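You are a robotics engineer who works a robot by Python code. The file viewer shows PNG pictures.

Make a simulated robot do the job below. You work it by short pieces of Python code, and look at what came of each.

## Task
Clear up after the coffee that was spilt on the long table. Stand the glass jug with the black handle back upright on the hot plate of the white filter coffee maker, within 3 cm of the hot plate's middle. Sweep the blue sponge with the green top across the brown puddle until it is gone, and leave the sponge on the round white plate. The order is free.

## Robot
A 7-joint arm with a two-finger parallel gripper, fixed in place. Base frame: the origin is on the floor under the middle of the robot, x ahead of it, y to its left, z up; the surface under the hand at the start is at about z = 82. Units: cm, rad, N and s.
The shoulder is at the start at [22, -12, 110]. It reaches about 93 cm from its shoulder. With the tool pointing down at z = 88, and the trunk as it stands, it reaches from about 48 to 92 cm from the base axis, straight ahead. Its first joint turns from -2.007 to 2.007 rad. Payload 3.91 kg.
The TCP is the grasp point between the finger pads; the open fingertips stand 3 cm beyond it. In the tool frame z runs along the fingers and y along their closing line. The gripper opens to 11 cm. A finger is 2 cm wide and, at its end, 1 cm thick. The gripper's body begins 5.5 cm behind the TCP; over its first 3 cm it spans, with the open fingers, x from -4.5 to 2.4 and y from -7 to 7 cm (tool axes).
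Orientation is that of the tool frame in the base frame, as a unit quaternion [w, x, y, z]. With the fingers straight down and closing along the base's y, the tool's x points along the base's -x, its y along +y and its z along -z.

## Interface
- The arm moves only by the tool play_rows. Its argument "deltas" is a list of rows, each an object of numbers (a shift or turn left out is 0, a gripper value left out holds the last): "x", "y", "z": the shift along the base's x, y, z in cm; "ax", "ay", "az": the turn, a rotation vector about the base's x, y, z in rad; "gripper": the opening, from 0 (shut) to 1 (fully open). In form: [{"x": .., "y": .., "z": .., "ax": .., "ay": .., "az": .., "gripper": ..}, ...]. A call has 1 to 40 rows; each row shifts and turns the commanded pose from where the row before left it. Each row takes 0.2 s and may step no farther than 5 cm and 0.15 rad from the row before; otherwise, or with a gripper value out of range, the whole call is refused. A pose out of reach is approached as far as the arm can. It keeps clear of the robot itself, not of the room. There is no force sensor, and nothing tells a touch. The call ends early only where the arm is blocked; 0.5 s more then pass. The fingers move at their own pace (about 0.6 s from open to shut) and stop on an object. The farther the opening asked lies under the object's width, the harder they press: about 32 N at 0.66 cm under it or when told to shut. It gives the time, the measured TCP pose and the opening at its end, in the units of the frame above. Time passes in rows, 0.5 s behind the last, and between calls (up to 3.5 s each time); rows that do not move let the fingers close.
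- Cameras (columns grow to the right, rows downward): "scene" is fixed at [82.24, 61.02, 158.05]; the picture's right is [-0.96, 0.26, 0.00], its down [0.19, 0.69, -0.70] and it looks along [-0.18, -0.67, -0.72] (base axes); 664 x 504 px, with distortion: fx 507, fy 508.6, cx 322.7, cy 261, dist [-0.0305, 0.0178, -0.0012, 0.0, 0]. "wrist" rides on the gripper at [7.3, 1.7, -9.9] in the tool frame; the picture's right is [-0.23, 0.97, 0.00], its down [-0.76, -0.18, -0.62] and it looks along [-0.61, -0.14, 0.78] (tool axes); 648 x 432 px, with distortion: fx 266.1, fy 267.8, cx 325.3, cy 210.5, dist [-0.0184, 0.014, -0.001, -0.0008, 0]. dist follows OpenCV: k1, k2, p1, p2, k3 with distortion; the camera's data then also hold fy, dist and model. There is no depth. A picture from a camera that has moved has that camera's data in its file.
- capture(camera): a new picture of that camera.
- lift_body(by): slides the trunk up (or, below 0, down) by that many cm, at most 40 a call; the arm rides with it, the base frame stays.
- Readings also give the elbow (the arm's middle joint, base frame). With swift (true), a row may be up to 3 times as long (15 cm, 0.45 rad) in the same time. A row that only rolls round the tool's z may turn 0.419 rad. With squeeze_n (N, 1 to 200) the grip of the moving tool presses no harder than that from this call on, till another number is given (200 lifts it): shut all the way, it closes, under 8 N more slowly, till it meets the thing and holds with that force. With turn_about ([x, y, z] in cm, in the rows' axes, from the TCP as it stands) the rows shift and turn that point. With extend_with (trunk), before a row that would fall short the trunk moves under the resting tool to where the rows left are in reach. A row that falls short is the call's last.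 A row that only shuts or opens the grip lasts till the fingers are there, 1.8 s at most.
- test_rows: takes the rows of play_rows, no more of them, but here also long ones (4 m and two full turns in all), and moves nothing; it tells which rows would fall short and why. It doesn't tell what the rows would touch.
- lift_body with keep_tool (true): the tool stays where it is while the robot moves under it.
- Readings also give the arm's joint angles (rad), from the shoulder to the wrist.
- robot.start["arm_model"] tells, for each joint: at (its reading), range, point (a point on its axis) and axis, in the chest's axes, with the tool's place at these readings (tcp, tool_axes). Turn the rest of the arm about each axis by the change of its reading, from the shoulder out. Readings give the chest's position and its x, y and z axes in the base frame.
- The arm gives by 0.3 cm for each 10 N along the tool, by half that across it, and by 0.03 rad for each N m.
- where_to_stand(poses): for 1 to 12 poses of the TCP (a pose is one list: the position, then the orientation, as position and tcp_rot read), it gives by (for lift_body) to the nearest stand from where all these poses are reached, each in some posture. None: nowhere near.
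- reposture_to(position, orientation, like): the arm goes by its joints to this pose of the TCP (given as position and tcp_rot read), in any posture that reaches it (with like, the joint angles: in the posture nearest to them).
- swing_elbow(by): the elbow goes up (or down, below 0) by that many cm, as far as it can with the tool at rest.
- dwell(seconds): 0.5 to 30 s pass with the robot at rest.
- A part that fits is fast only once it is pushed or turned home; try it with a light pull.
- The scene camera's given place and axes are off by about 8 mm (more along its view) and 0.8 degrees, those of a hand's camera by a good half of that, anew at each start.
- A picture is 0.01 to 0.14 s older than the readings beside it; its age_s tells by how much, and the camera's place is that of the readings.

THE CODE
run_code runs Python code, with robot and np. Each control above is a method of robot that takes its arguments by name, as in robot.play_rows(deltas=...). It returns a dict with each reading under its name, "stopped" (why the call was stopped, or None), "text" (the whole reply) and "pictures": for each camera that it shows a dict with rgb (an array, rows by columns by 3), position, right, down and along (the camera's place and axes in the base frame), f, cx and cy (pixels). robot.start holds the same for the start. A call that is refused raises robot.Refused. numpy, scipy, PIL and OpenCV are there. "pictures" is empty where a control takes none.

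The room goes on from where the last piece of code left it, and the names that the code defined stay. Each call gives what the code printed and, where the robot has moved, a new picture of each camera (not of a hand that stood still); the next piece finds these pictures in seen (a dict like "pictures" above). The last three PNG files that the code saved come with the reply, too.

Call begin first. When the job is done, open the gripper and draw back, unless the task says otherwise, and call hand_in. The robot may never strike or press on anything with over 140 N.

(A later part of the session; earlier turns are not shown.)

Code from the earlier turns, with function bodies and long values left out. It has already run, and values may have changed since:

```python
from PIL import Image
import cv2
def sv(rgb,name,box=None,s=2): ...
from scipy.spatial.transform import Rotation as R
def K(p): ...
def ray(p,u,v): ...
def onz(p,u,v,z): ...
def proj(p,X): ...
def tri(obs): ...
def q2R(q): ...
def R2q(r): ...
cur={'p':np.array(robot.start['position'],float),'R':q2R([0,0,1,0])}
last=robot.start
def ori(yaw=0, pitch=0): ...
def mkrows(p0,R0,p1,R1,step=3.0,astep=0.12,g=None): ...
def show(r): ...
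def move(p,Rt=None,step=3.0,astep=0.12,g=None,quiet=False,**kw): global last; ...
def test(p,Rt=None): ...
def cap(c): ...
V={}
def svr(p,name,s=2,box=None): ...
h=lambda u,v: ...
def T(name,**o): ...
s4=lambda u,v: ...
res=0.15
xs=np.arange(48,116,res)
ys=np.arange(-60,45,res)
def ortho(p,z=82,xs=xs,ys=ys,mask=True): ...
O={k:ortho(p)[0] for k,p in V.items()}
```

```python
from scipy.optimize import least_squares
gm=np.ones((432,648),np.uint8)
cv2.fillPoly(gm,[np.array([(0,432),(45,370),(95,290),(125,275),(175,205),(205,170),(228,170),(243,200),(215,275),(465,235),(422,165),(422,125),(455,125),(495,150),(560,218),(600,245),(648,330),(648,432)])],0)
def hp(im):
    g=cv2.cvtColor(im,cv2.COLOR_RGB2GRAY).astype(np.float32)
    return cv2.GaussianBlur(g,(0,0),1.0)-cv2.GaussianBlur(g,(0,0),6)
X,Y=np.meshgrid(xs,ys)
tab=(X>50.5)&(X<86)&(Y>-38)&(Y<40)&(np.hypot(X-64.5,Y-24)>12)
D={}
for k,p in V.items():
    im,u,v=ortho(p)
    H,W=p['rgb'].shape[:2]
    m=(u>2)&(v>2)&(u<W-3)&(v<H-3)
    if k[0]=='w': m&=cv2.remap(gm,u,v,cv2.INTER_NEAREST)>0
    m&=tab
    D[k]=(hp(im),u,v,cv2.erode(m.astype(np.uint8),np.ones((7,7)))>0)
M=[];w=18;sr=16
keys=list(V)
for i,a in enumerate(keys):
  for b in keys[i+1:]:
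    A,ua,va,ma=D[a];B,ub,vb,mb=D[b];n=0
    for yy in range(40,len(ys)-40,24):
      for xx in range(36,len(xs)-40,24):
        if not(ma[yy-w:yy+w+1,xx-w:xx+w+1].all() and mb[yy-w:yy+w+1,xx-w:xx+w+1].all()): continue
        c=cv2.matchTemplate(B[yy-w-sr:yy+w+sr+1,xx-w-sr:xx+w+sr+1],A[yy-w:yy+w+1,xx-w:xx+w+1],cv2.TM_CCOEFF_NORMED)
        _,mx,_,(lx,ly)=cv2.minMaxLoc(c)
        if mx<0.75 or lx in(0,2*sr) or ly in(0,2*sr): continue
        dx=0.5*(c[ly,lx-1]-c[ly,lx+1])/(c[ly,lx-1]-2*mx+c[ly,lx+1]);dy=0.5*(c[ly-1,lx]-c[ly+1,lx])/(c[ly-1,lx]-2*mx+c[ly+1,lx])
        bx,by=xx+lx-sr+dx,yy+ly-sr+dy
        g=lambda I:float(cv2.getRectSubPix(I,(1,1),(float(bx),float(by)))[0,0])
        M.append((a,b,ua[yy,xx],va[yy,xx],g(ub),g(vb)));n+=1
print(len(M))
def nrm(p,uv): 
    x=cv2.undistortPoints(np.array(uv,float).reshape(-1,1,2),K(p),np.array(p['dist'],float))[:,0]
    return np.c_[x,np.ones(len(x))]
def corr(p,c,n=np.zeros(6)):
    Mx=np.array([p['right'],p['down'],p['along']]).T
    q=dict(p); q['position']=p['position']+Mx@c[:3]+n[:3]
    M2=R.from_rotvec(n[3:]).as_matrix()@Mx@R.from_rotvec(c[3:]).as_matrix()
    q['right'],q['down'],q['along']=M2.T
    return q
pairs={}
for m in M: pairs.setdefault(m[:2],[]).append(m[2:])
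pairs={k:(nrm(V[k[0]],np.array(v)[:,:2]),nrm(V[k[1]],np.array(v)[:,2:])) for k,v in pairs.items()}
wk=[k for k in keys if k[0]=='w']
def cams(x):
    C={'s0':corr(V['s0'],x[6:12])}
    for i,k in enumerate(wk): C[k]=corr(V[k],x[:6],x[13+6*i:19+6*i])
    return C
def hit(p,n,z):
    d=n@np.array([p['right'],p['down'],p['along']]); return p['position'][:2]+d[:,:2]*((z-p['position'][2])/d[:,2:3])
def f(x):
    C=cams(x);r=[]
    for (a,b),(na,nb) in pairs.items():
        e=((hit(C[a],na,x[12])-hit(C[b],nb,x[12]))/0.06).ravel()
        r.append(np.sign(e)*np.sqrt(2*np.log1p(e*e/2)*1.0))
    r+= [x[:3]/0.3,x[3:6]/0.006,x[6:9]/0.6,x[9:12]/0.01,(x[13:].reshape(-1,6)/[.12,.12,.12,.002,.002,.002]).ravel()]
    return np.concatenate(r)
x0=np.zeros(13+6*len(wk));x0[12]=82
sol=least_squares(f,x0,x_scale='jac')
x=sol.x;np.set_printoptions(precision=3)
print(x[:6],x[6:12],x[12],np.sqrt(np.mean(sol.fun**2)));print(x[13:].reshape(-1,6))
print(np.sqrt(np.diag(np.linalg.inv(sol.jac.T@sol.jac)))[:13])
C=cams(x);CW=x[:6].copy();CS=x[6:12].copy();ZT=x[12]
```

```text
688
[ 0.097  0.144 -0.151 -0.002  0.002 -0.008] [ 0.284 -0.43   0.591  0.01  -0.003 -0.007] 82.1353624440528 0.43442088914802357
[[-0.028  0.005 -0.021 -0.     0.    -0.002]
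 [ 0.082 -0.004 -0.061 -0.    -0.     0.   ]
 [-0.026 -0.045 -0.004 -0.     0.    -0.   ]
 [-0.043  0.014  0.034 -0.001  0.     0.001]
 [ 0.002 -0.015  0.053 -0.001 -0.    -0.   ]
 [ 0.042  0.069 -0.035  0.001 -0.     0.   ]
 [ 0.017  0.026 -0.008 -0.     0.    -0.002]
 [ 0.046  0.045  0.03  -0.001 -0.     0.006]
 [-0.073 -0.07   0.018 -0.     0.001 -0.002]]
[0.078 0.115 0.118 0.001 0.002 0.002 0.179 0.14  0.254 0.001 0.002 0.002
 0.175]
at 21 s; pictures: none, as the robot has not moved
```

```python
np.set_printoptions(precision=2)
def T(name,**o):
    obs=[]
    for k,(u,v) in o.items():
        if k=='s0': obs.append((C[k],u,v))
        else: obs.append((C[k],*h(u,v)))
    X,e=tri(obs); print(name,X,e); return X
T('tip',w2=(742,128),w3=(1020,103),w4=(606,195),w6=(260,155),s0=s4(830,1003))
T('lamp',w2=(424,224),w3=(582,217),w4=(265,289))
T('hot',w2=(500,310),w3=(649,306),w4=(377,361),s0=s4(601,725))
T('attach',w2=(777,308),w3=(1043,335),w4=(645,408),w6=(35,272),s0=s4(695,873))
T('knee',w6=(100,220),s0=s4(790,860))
T('sp far -y',w2=(905,183),w3=(1167,156),w4=(805,232),w6=(334,367))
def fitcircle(obs,x0):
    # obs: list of (cam, pts)
    def f(x):
        r=[]
        for p,pts in obs:
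            P=hit(p,nrm(p,pts),x[2]); r.append(np.linalg.norm(P-x[:2],axis=1)-x[3])
        return np.concatenate(r)
    s=least_squares(f,x0); return s.x,np.std(s.fun)
def darkcontour(p,seed,thr):
    g=cv2.cvtColor(np.asarray(p['rgb']).astype(np.uint8),cv2.COLOR_RGB2GRAY)
    g=cv2.resize(g,None,fx=4,fy=4,interpolation=cv2.INTER_CUBIC)
    n,l=cv2.connectedComponents((g<thr).astype(np.uint8)); m=(l==l[seed[1]*4,seed[0]*4]).astype(np.uint8)
    c=max(cv2.findContours(m,cv2.RETR_EXTERNAL,cv2.CHAIN_APPROX_NONE)[0],key=len)[:,0]
    return (c+.5)/4-.5
c2=darkcontour(C['w2'],(250,155),120);c3=darkcontour(C['w3'],(325,153),120);c1=darkcontour(C['w1'],(270,242),125)
cs=darkcontour(C['s0'],(150,240),90);cs=cs[cs[:,1]<252]
print('hot',fitcircle([(C['w2'],c2),(C['w3'],c3),(C['w1'],c1),(C['s0'],cs)],[96,-22,86,6]))
# jug rim
print('rim',fitcircle([(C['s0'],[s4(*a) for a in [(403,925),(440,848),(500,805),(575,789),(650,808),(688,862),(660,935),(520,992),(440,976)]]),(C['w2'],[h(*a) for a in [(698,385),(720,408),(760,415),(820,402),(868,370)]]),(C['w4'],[h(*a) for a in [(582,458),(625,469),(690,463),(745,447),(762,430)]]),(C['w6'],[h(*a) for a in [(10,462),(60,461),(100,447)]])],[97,-2,95,5]))
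print('filter',fitcircle([(C['s0'],[s4(*a) for a in [(378,533),(420,557),(490,567),(570,552),(640,515),(678,455)]]),(C['w2'],[h(*a) for a in [(450,472),(500,470),(550,476),(585,487),(603,502)]])],[96,-22,103,7]))
print('plate',fitcircle([(C['s0'],[h(*a) for a in [(635,805),(660,750),(730,721),(800,742),(846,815),(820,885),(750,913),(675,885)]]),(C['w6'],[h(*a) for a in [(708,345),(730,280),(790,228),(870,210),(940,232),(973,290),(740,420),(800,441),(860,433)]]),(C['w8'],[(470,100),(480,50),(510,0),(490,147),(530,159),(580,148),(630,120)])],[64,24,84,9]))
sv(V['s0']['rgb'],'a.png',(150,340,450,480),4)
```

```text
tip [86.97 -2.14 85.04] [array([0.2, 1.1]), array([-1.2, -0.5]), array([0.1, 0.5]), array([0.3, 0.6]), array([0.8, 0.1])]
lamp [ 88.44 -24.    84.52] [array([-0.2,  0.1]), array([ 0.1, -0.2]), array([0.1, 0. ])]
hot [ 96.4  -22.15  86.44] [array([0., 1.]), array([-1.4,  0.7]), array([ 1.2, -0. ]), array([1.1, 0.8])]
attach [91.15 -2.12 95.18] [array([-0.5, -0. ]), array([ 0.4, -0.1]), array([ 0.6, -1.8]), array([-2. ,  1.2]), array([ 0.1, -0.6])]
knee [87.26 -2.22 94.67] [array([ 0., -0.]), array([-0.,  0.])]
sp far -y [93.63  8.55 85.3 ] [array([-0.3,  0.1]), array([ 0.8, -0.6]), array([-0.3, -0.2]), array([-0.3,  0.5])]
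hot (array([ 96.49, -22.02,  86.82,   5.85]), np.float64(0.08352911315030594))
rim (array([96.94, -1.66, 96.34,  5.7 ]), np.float64(0.10032402280170345))
filter (array([ 96.28, -21.84, 102.86,   7.01]), np.float64(0.05620867029763885))
plate (array([63.94, 23.03, 84.  ,  8.5 ]), np.float64(0.11059993507858255))
at 21 s; pictures: a.png
```

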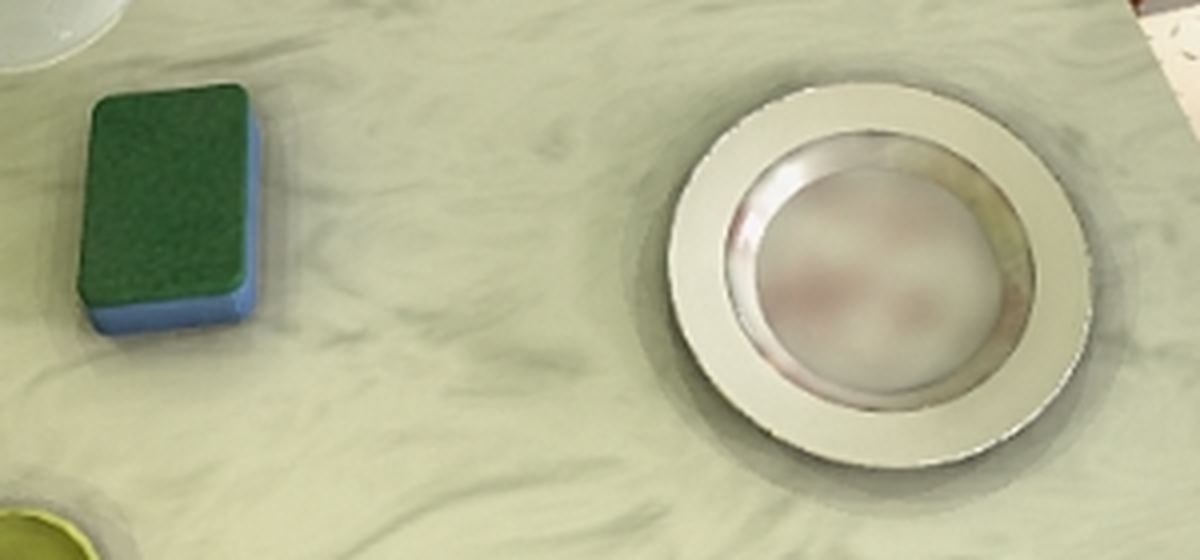

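```python
def W(p=None):
    if p is None: p=cap('wrist')
    return corr(p,CW)
def S(p=None):
    if p is None: p=cap('scene')
    return corr(p,CS)
OFF=np.array([-0.1,0.1,0.3])
cur['p']=cur['p']+OFF   # commanded pose estimated from mean of readings
r=move([72,-10,101],ori(0,30))
r=move([76,-22,99],ori(0,62))
C['w9']=W()
def flipsave(p,name,s=2,box=None):
    im=Image.fromarray(np.asarray(p['rgb']).astype(np.uint8))
    if box: im=im.crop(box)
    im.resize((int(im.width*s),int(im.height*s)),Image.LANCZOS).save(name)
flipsave(C['w9'],'a.png',4,(180,60,480,300))
```

```text
t 22.1 pos [72.03, -10.01, 101.32] rot [0.26, -0.002, 0.966, -0.001] w 11.02 stopped None j [-0.218, 0.365, -0.197, 2.162, 0.414, 0.103, -0.351] elbow [38.9, -9.1, 144.28]
t 23.7 pos [76.3, -22.0, 99.14] rot [0.517, 0.0, 0.856, 0.0] w 11.02 stopped None j [0.658, 0.627, 0.459, 2.278, -0.168, -0.75, -0.241] elbow [42.82, -25.91, 138.89]
at 24 s; pictures: scene, wrist, a.png
```

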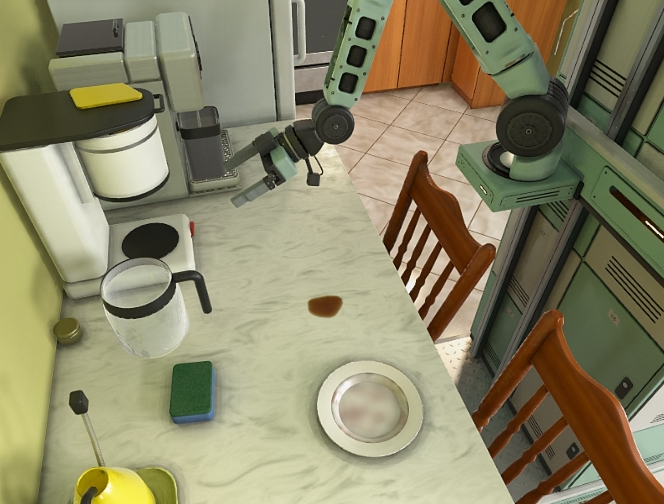

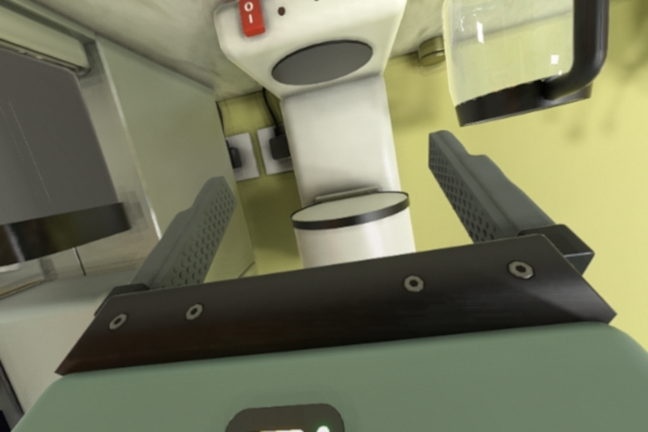

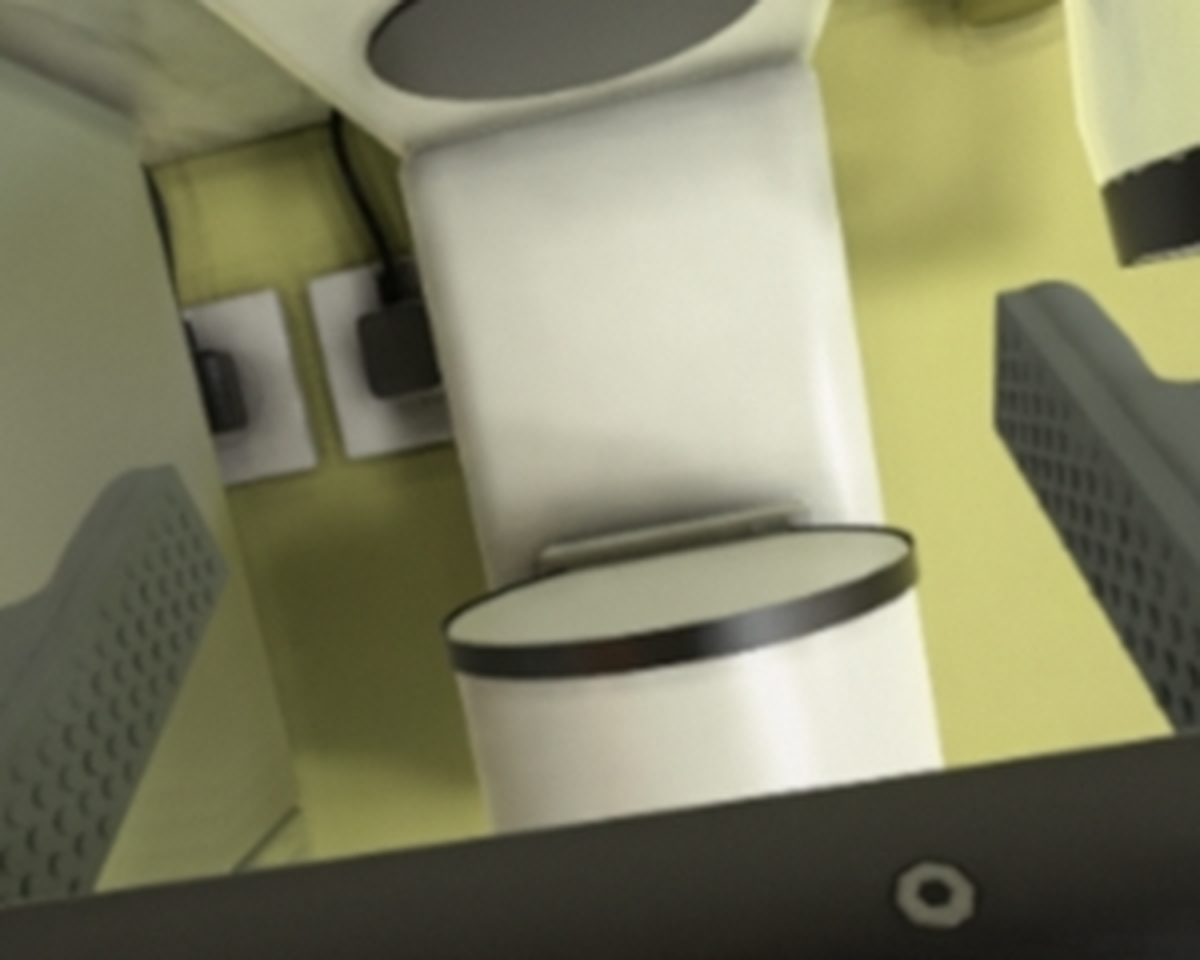

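```python
def circ(c,r,n=48):
    a=np.linspace(0,2*np.pi,n,endpoint=False); return np.c_[c[0]+r*np.cos(a),c[1]+r*np.sin(a),np.full(n,c[2])]
def over(p,sets,name,s=3,box=None):
    im=cv2.resize(np.asarray(p['rgb']).astype(np.uint8),None,fx=s,fy=s,interpolation=cv2.INTER_CUBIC)
    cols=[(255,0,0),(0,0,255),(255,0,255),(0,160,255),(255,128,0),(0,255,0)]
    for i,P in enumerate(sets):
        for u,v in proj(p,P):
            if abs(u)<3000 and abs(v)<3000: cv2.circle(im,(int(round((u+.5)*s-.5)),int(round((v+.5)*s-.5))),2,cols[i%6],-1)
    if box: im=im[box[1]*s:box[3]*s,box[0]*s:box[2]*s]
    Image.fromarray(im).save(name)
HP=np.array([96.49,-22.02,86.82])
JC=np.array([96.94,-1.66])
sets=[circ(HP,5.85),circ([96.28,-21.84,102.86],7.0),circ([*JC,96.34],5.7),circ([*JC,82.15],5.6),circ([*JC,85],6.3),np.linspace([86.97,-2.14,85.04],[86.97,-2.14,94.6],10)]
over(C['w9'],sets,'a.png',3,(200,0,648,260))
over(C['w4'],sets,'b.png',4,(130,70,400,260))
over(C['s0'],sets,'c.png',4,(60,160,240,380))
```

```text
at 24 s; pictures: a.png, b.png, c.png
```

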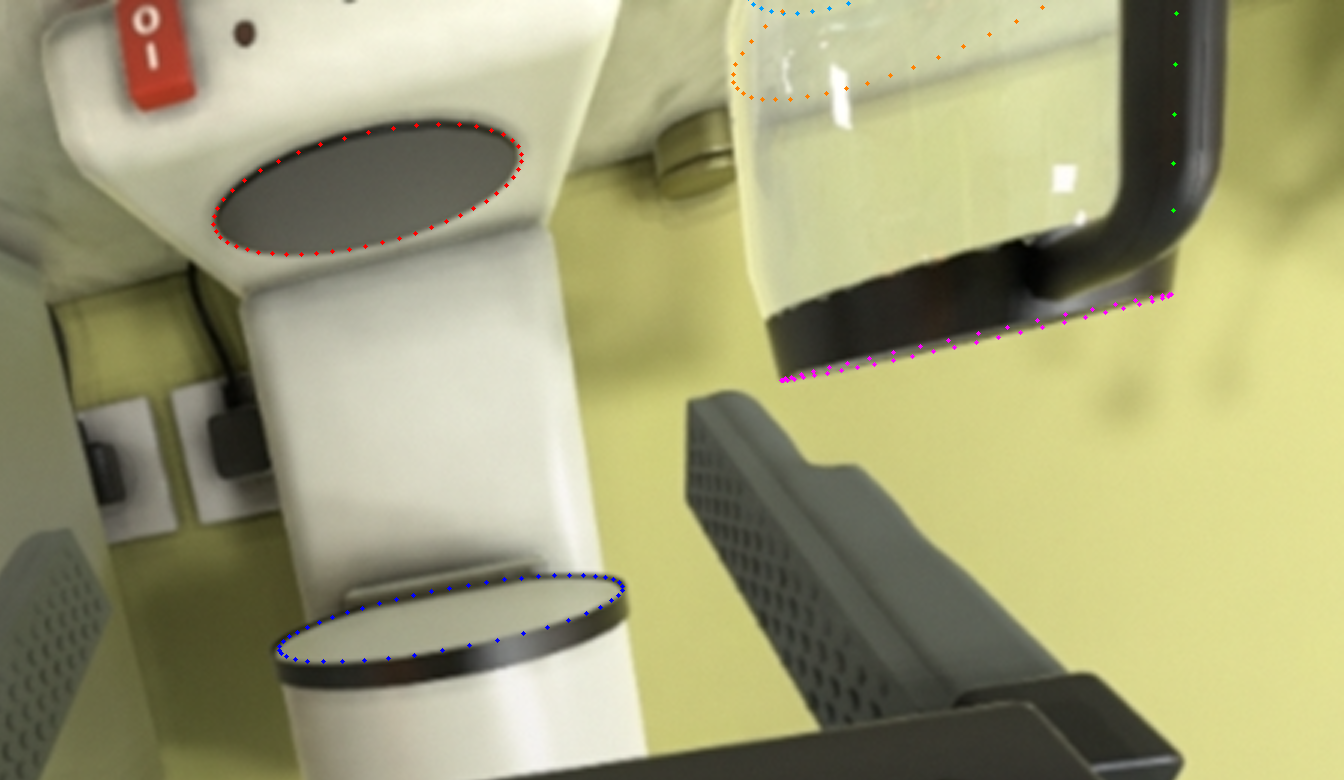

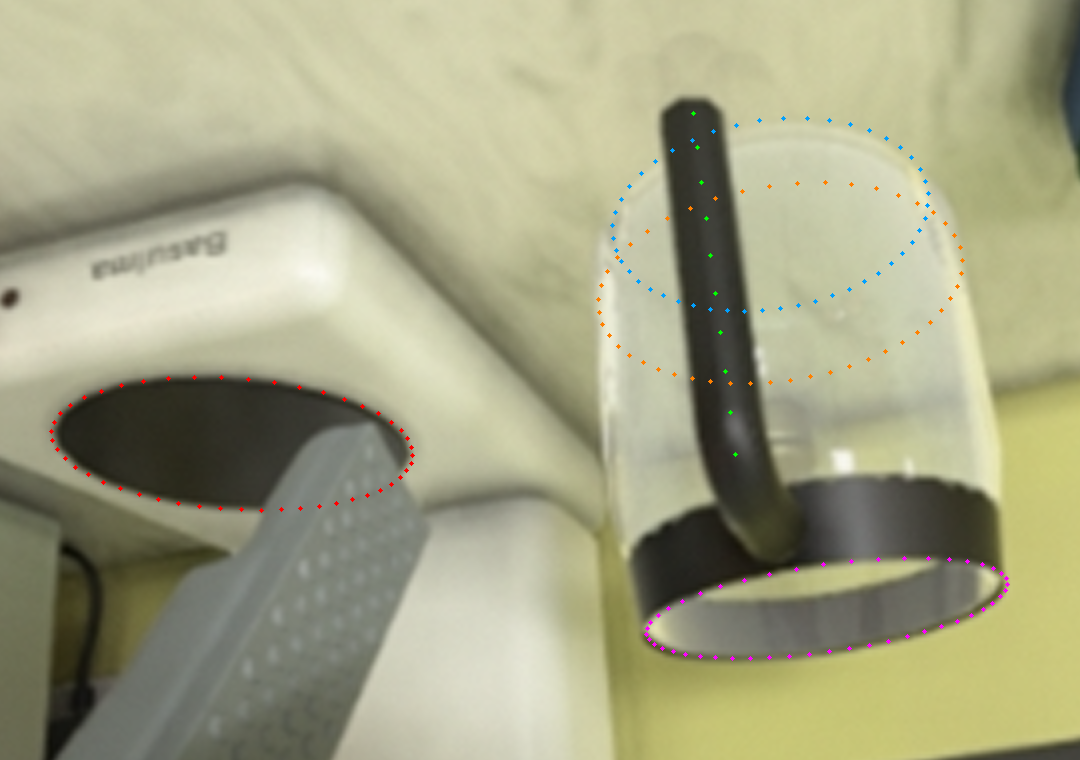

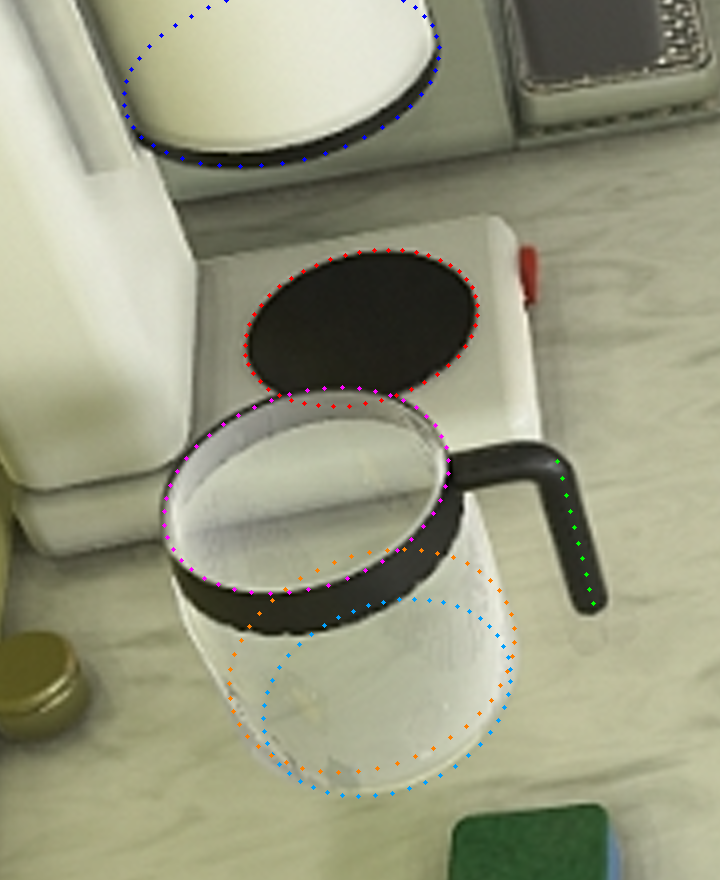

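```python
RJ=ori(3,48)
r=move([77,-2.6,98],RJ,g=0.5)
r=move([81,-2.45,92],RJ,step=2)
C['w10']=W()
sets2=[np.linspace([86.97,-2.14,85.04],[86.97,-2.14,94.6],10),circ([*JC,96.34],5.7),np.array(r['position'])+np.outer(np.linspace(-3,8,12),RJ.apply([0,0,1]))]
over(C['w10'],sets2,'a.png',2)
```

```text
t 25.6 pos [76.96, -2.74, 97.98] rot [0.408, -0.022, 0.913, 0.011] w 5.52 stopped None j [0.075, 0.565, 0.346, 2.171, 0.545, -0.492, -0.515] elbow [45.26, -12.76, 140.36]
t 26.9 pos [81.0, -2.62, 91.96] rot [0.408, -0.023, 0.913, 0.011] w 5.52 stopped None j [0.066, 0.768, 0.326, 2.023, 0.478, -0.541, -0.508] elbow [51.39, -12.61, 134.76]
at 27 s; pictures: scene, wrist, a.png
```

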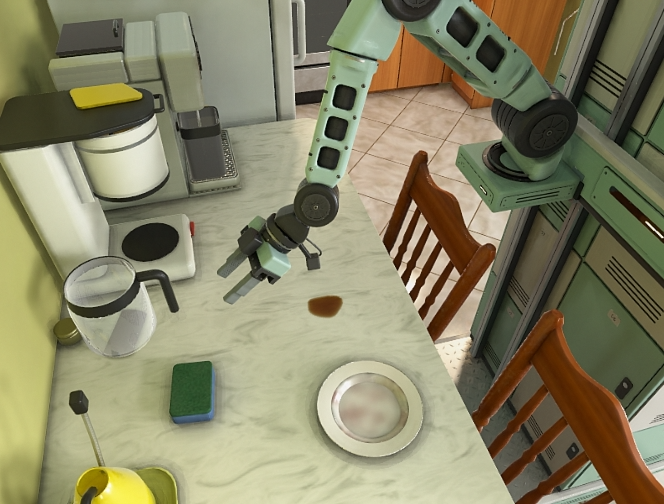

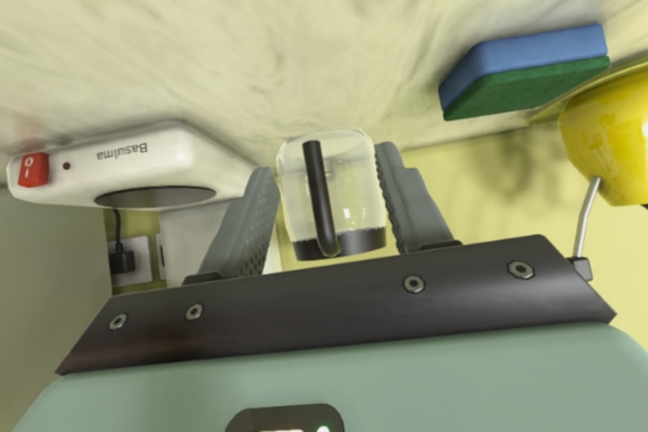

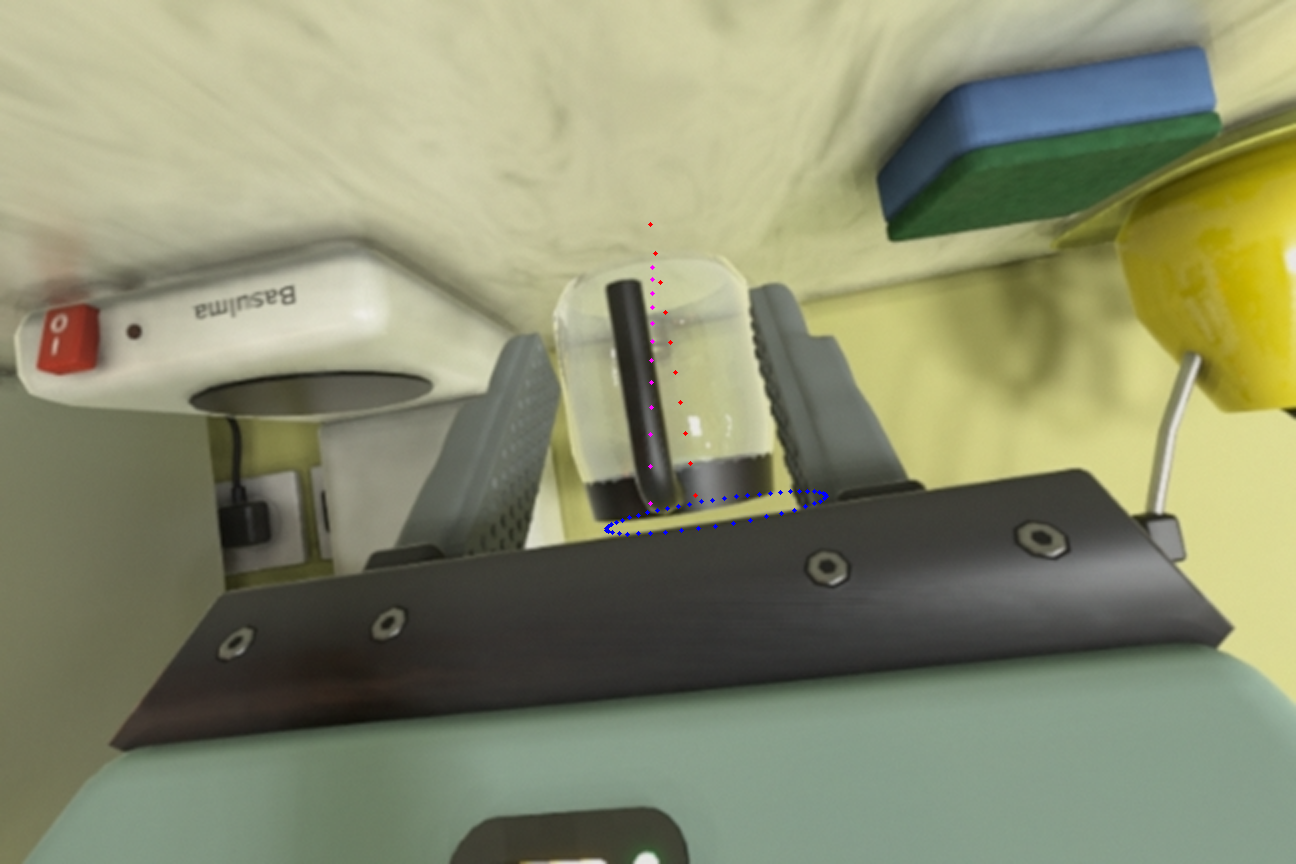

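```python
C['s1']=S(seen['scene'])
r=robot.dwell(seconds=2); show(r)
C['s2']=S(); C['w11']=W()
box=(30,200,270,400)
ims=[np.asarray(Image.fromarray(np.asarray(p['rgb']).astype(np.uint8)).crop(box).resize((720,600),Image.LANCZOS)) for p in (C['s0'],C['s2'])]
Image.fromarray(np.hstack(ims)).save('a.png')
d=np.abs(cv2.GaussianBlur(C['s1']['rgb'].astype(np.float32),(0,0),1)-cv2.GaussianBlur(C['s2']['rgb'].astype(np.float32),(0,0),1)).max(2); print(d.max(),(d>20).sum())
d=np.abs(cv2.GaussianBlur(C['s0']['rgb'].astype(np.float32),(0,0),1)-cv2.GaussianBlur(C['s2']['rgb'].astype(np.float32),(0,0),1)).max(2)
sv(np.clip(d*4,0,255),'b.png',None,1.5)
sv(C['s2']['rgb'],'c.png',(40,230,220,380),6)
```

```text
t 29.1 pos [81.02, -2.6, 91.94] rot [0.408, -0.023, 0.913, 0.011] w 5.52 stopped None j [0.066, 0.77, 0.326, 2.023, 0.478, -0.541, -0.508] elbow [51.39, -12.61, 134.76]
77.56025 2114
at 29 s; pictures: scene, wrist, a.png, b.png, c.png
```

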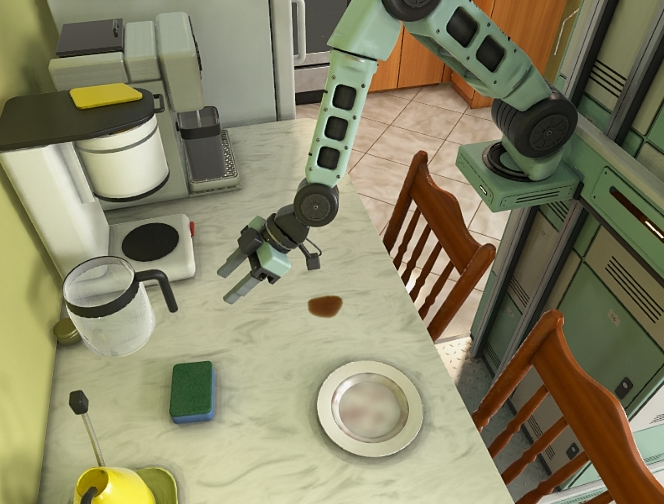

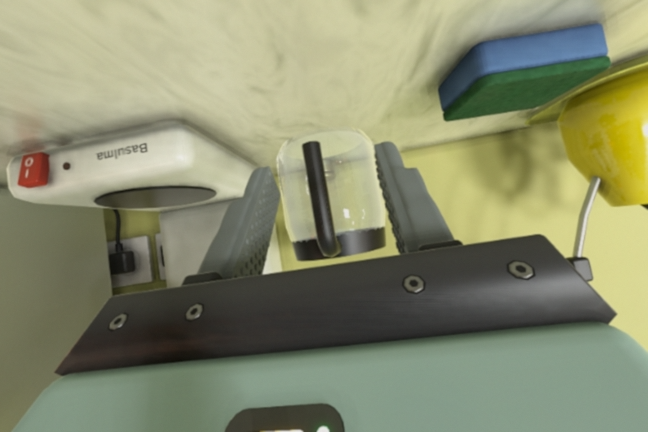

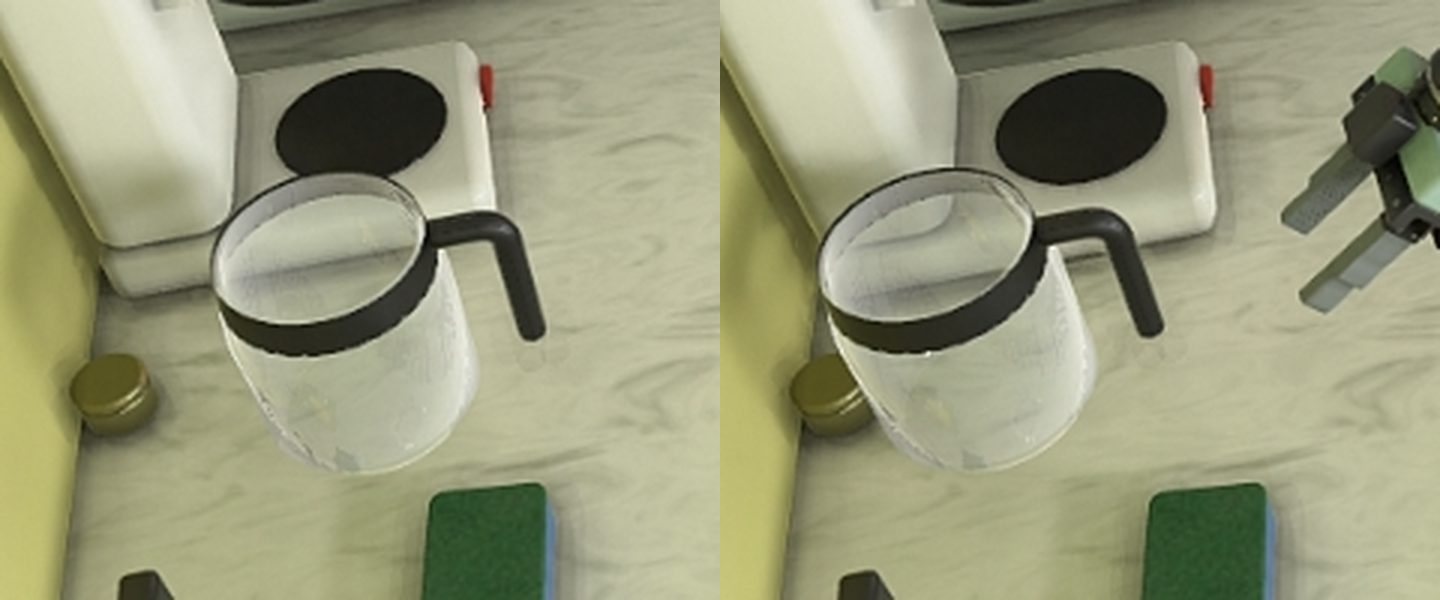

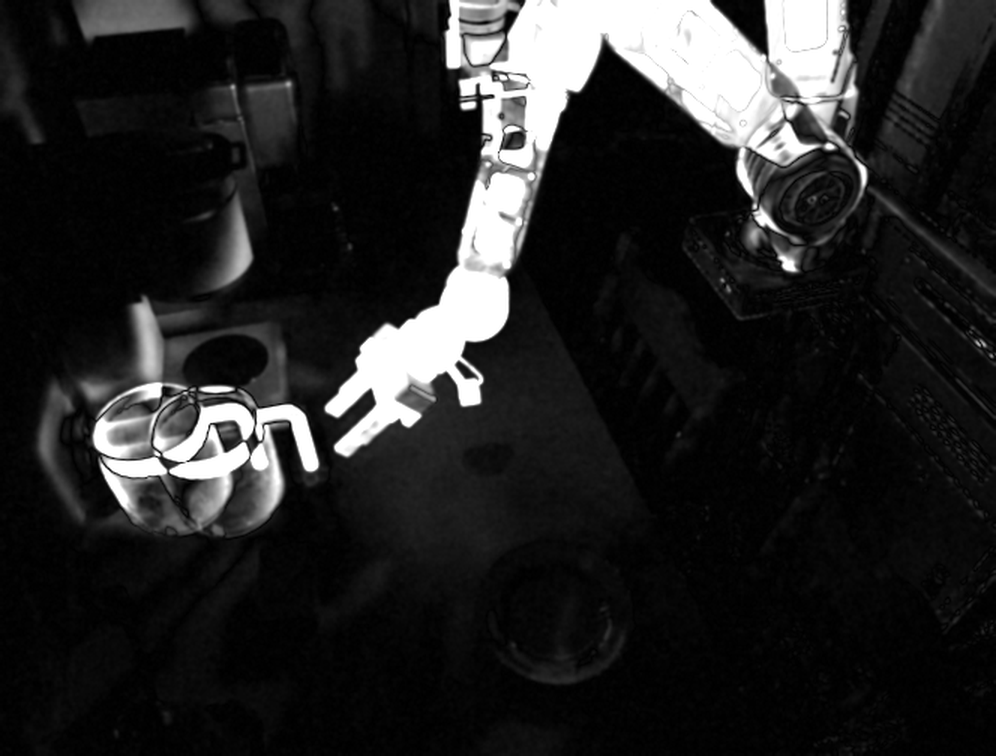

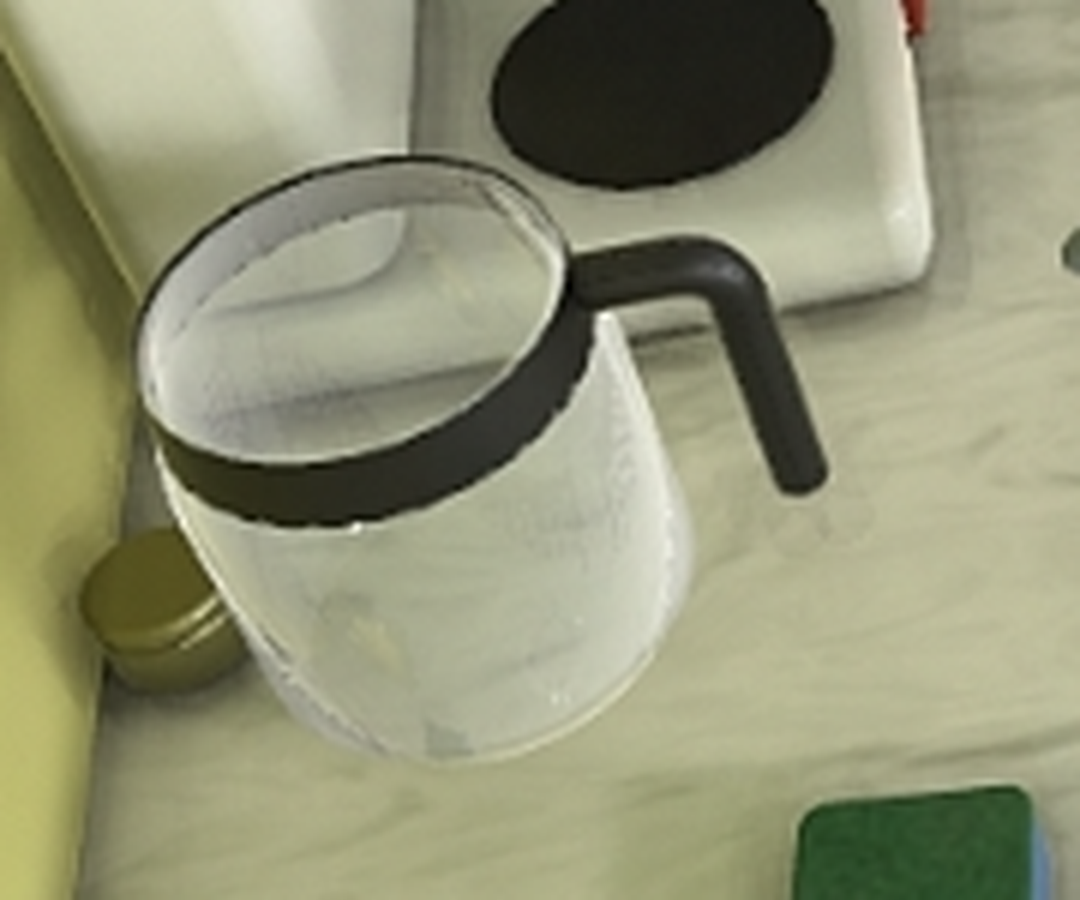

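```python
s6=lambda u,v:((u+.5)/6-.5+40,(v+.5)/6-.5+230)
pts=[s6(*a) for a in [(135,370),(175,275),(260,200),(400,154),(500,176),(568,265),(530,360),(420,432),(280,464),(180,435)]]
P=hit(C['s2'],nrm(C['s2'],pts),96.34)
s=least_squares(lambda x:np.linalg.norm(P-x[:2],axis=1)-x[2],[102,-3,5.7]);print(s.x,np.std(s.fun))
JC=s.x[:2]
print(onz(C['s2'],*s6(803,478),85.04))
print(tri([(C['s2'],*s6(803,478)),(C['w11'],*h(624,286))]))
print(tri([(C['s2'],*s6(727,280)),(C['w11'],*h(652,475))]))
print(onz(C['s0'],67,325,85.5))
C['s3']=S()
d=np.abs(cv2.GaussianBlur(C['s3']['rgb'].astype(np.float32),(0,0),1)-cv2.GaussianBlur(C['s2']['rgb'].astype(np.float32),(0,0),1)).max(2); print(d.max(),(d>20).sum())
```

```text
[102.98  -3.41   5.68] 0.10560074280733178
[93.13 -4.03 85.04]
(array([93.14, -4.06, 84.99]), [array([-0. ,  0.1]), array([-0.1,  0. ])])
(array([93.46, -4.2 , 93.9 ]), [array([-0., -0.]), array([ 0. , -0.1])])
[111.83  -4.74  85.5 ]
2.4461992 0
at 29 s; pictures: none, as the robot has not moved
```

```python
RJ=ori(3.8,48)
H=np.array([93.14,-4.06])
r=move([88,-4.3,91],RJ,step=1.5)
C['w12']=W()
sets2=[np.linspace([*H,85.04],[*H,94.6],10),circ([*JC,96.34],5.7),np.array(r['position'])+np.outer(np.linspace(-3,8,12),RJ.apply([0,0,1]))]
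over(C['w12'],sets2,'a.png',2)
```

```text
t 30.5 pos [87.97, -4.36, 90.6] rot [0.406, -0.03, 0.913, 0.015] w 5.52 stopped None j [0.07, 0.873, 0.272, 1.78, 0.459, -0.382, -0.557] elbow [53.82, -13.04, 131.86]
at 31 s; pictures: scene, wrist, a.png
```

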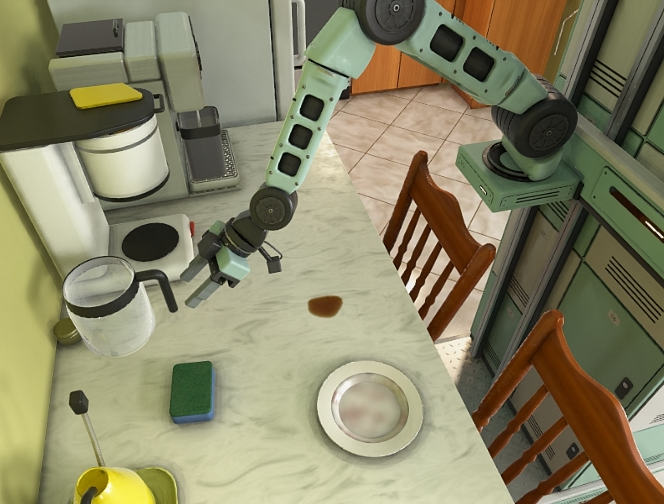

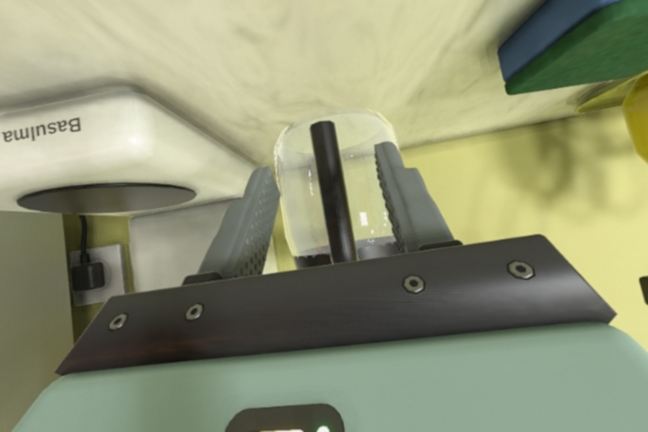

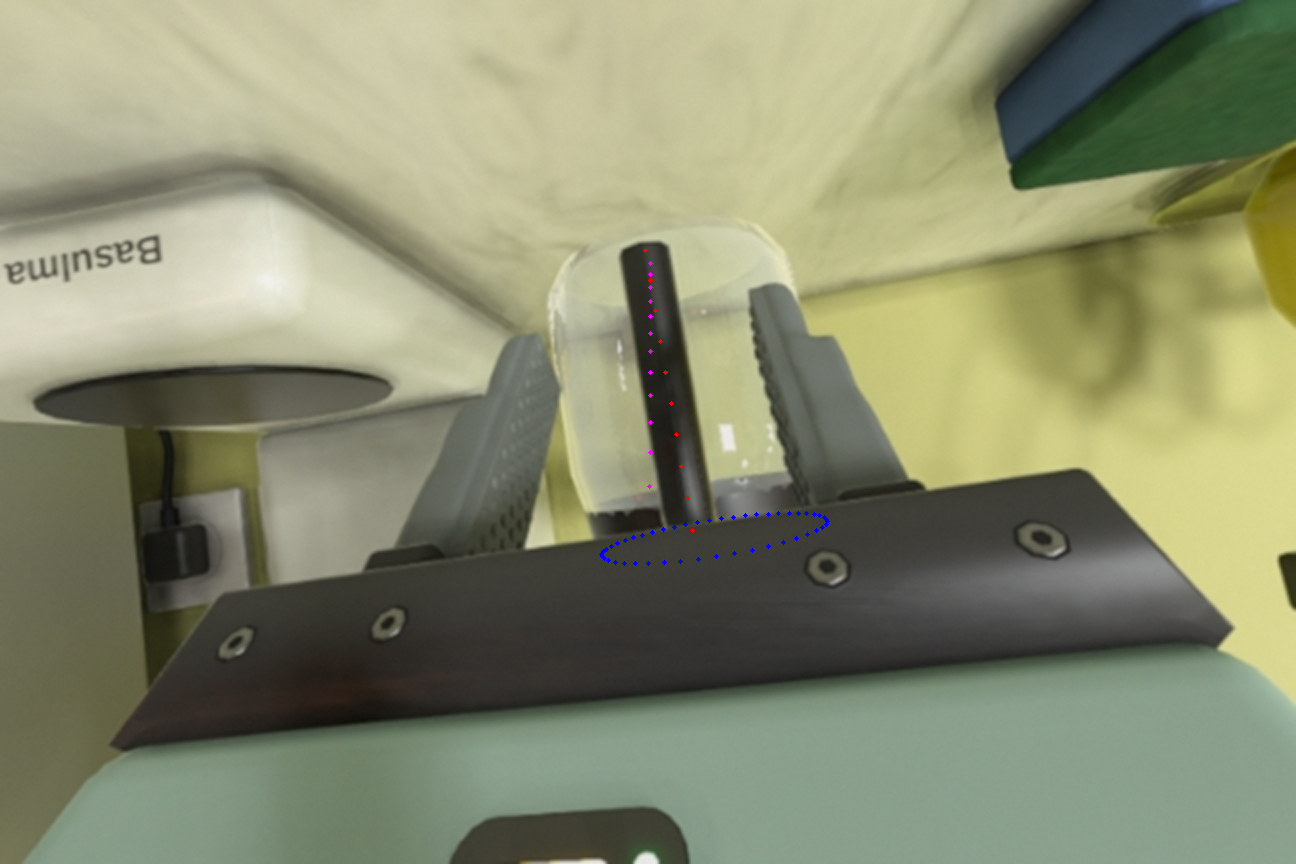

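```python
r=move([92.9,-4.03,91.4],RJ,step=1.0,g=0.4)
C['w13']=W()
sets2=[np.linspace([*H,85.04],[*H,94.6],10),circ([*JC,96.34],5.7),np.array(r['position'])+np.outer(np.linspace(-3,3,7),RJ.apply([0,0,1]))]
over(C['w13'],sets2,'a.png',2)
sv(cap('scene')['rgb'],'b.png',(40,200,280,380),5)
```

```text
t 31.9 pos [92.84, -4.12, 91.21] rot [0.406, -0.031, 0.913, 0.015] w 4.46 stopped None j [-0.007, 0.932, 0.171, 1.578, 0.536, -0.237, -0.597] elbow [54.84, -10.89, 129.88]
at 32 s; pictures: scene, wrist, a.png, b.png
```

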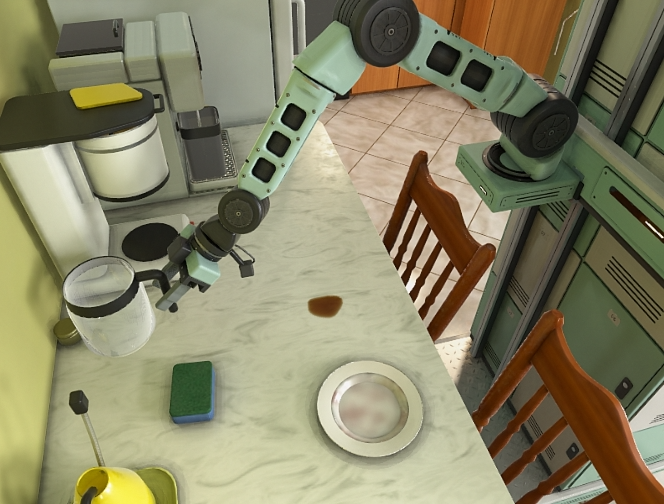

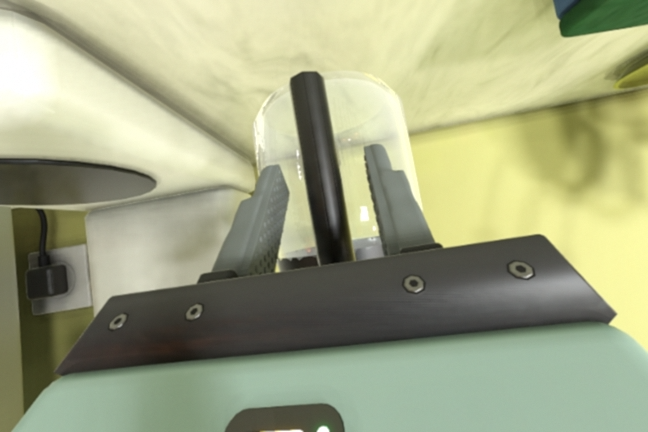

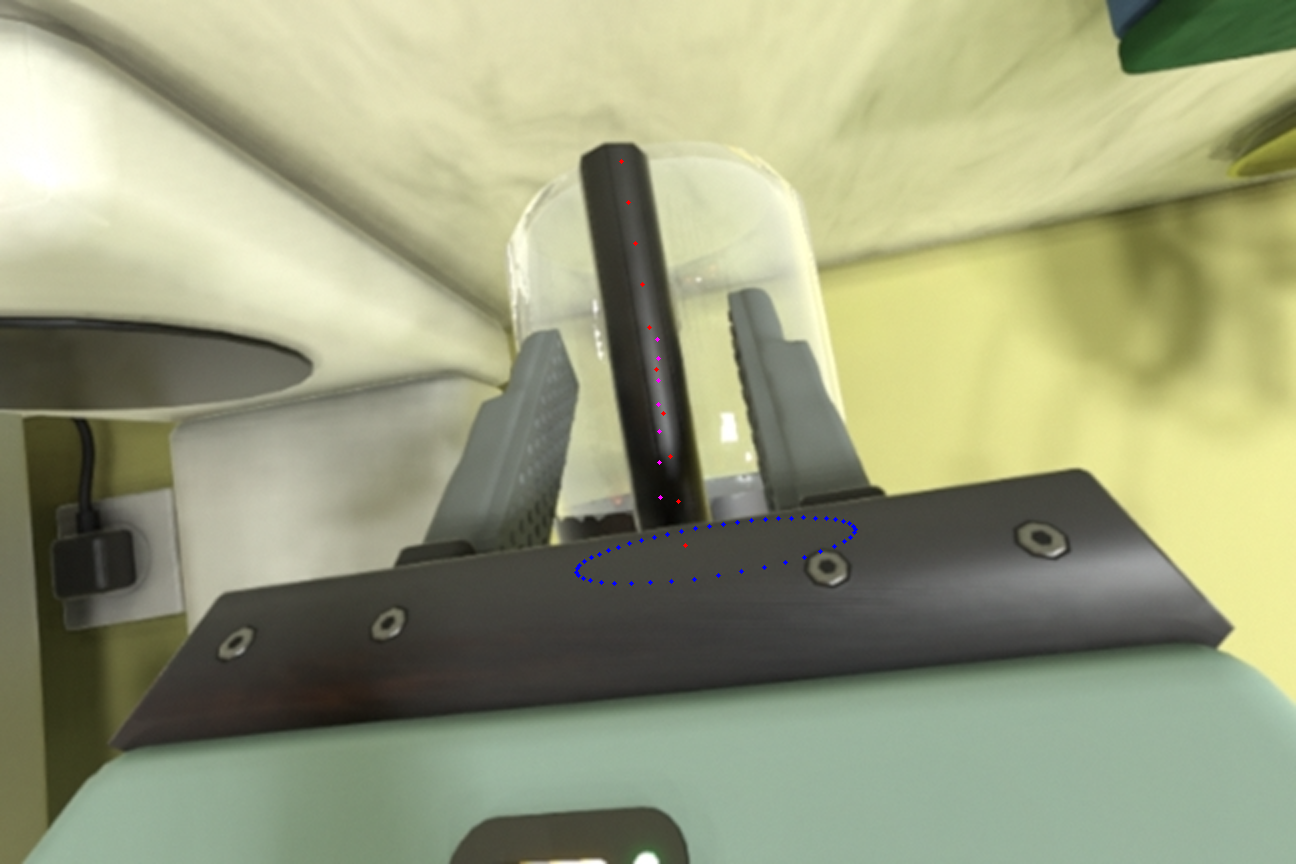

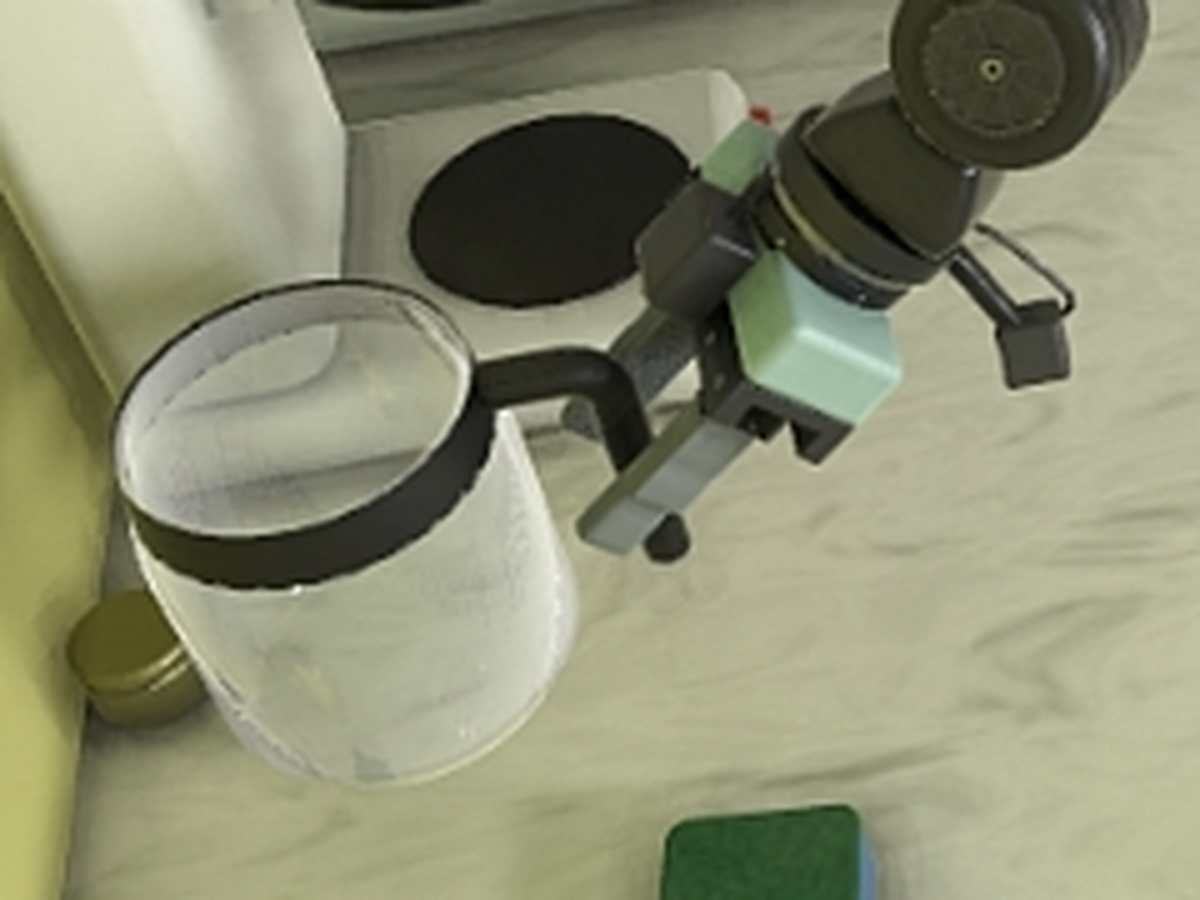

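```python
def grip(vals,**kw):
    global last
    r=robot.play_rows(deltas=[{'gripper':float(v)} for v in vals],**kw); last=r; show(r); return r
r=grip([0.3,0.22,0.17,0.13,0.1,0.05,0,0,0,0])
C['w14']=W(); C['s4']=S(); g0=r
r=move(cur['p']+[0,0,2.0],step=0.5)
C['w15']=W(); C['s5']=S()
def side(ps,box,s,name):
    ims=[np.asarray(Image.fromarray(np.asarray(p['rgb']).astype(np.uint8)).crop(box).resize((int((box[2]-box[0])*s),int((box[3]-box[1])*s)),Image.LANCZOS)) for p in ps]
    Image.fromarray(np.hstack(ims)).save(name)
side([C['w14'],C['w15']],(220,30,460,290),3,'a.png')
side([C['s4'],C['s5']],(40,220,220,380),4,'b.png')
```

```text
t 34.7 pos [92.91, -4.18, 91.06] rot [0.408, -0.032, 0.912, 0.015] w 1.76 stopped None j [-0.002, 0.934, 0.18, 1.581, 0.527, -0.248, -0.595] elbow [54.83, -11.34, 129.61]
t 36.5 pos [92.85, -4.2, 93.2] rot [0.407, -0.032, 0.913, 0.012] w 1.76 stopped None j [-0.035, 0.888, 0.133, 1.587, 0.564, -0.202, -0.599] elbow [53.97, -10.28, 131.28]
at 36 s; pictures: scene, wrist, a.png, b.png
```

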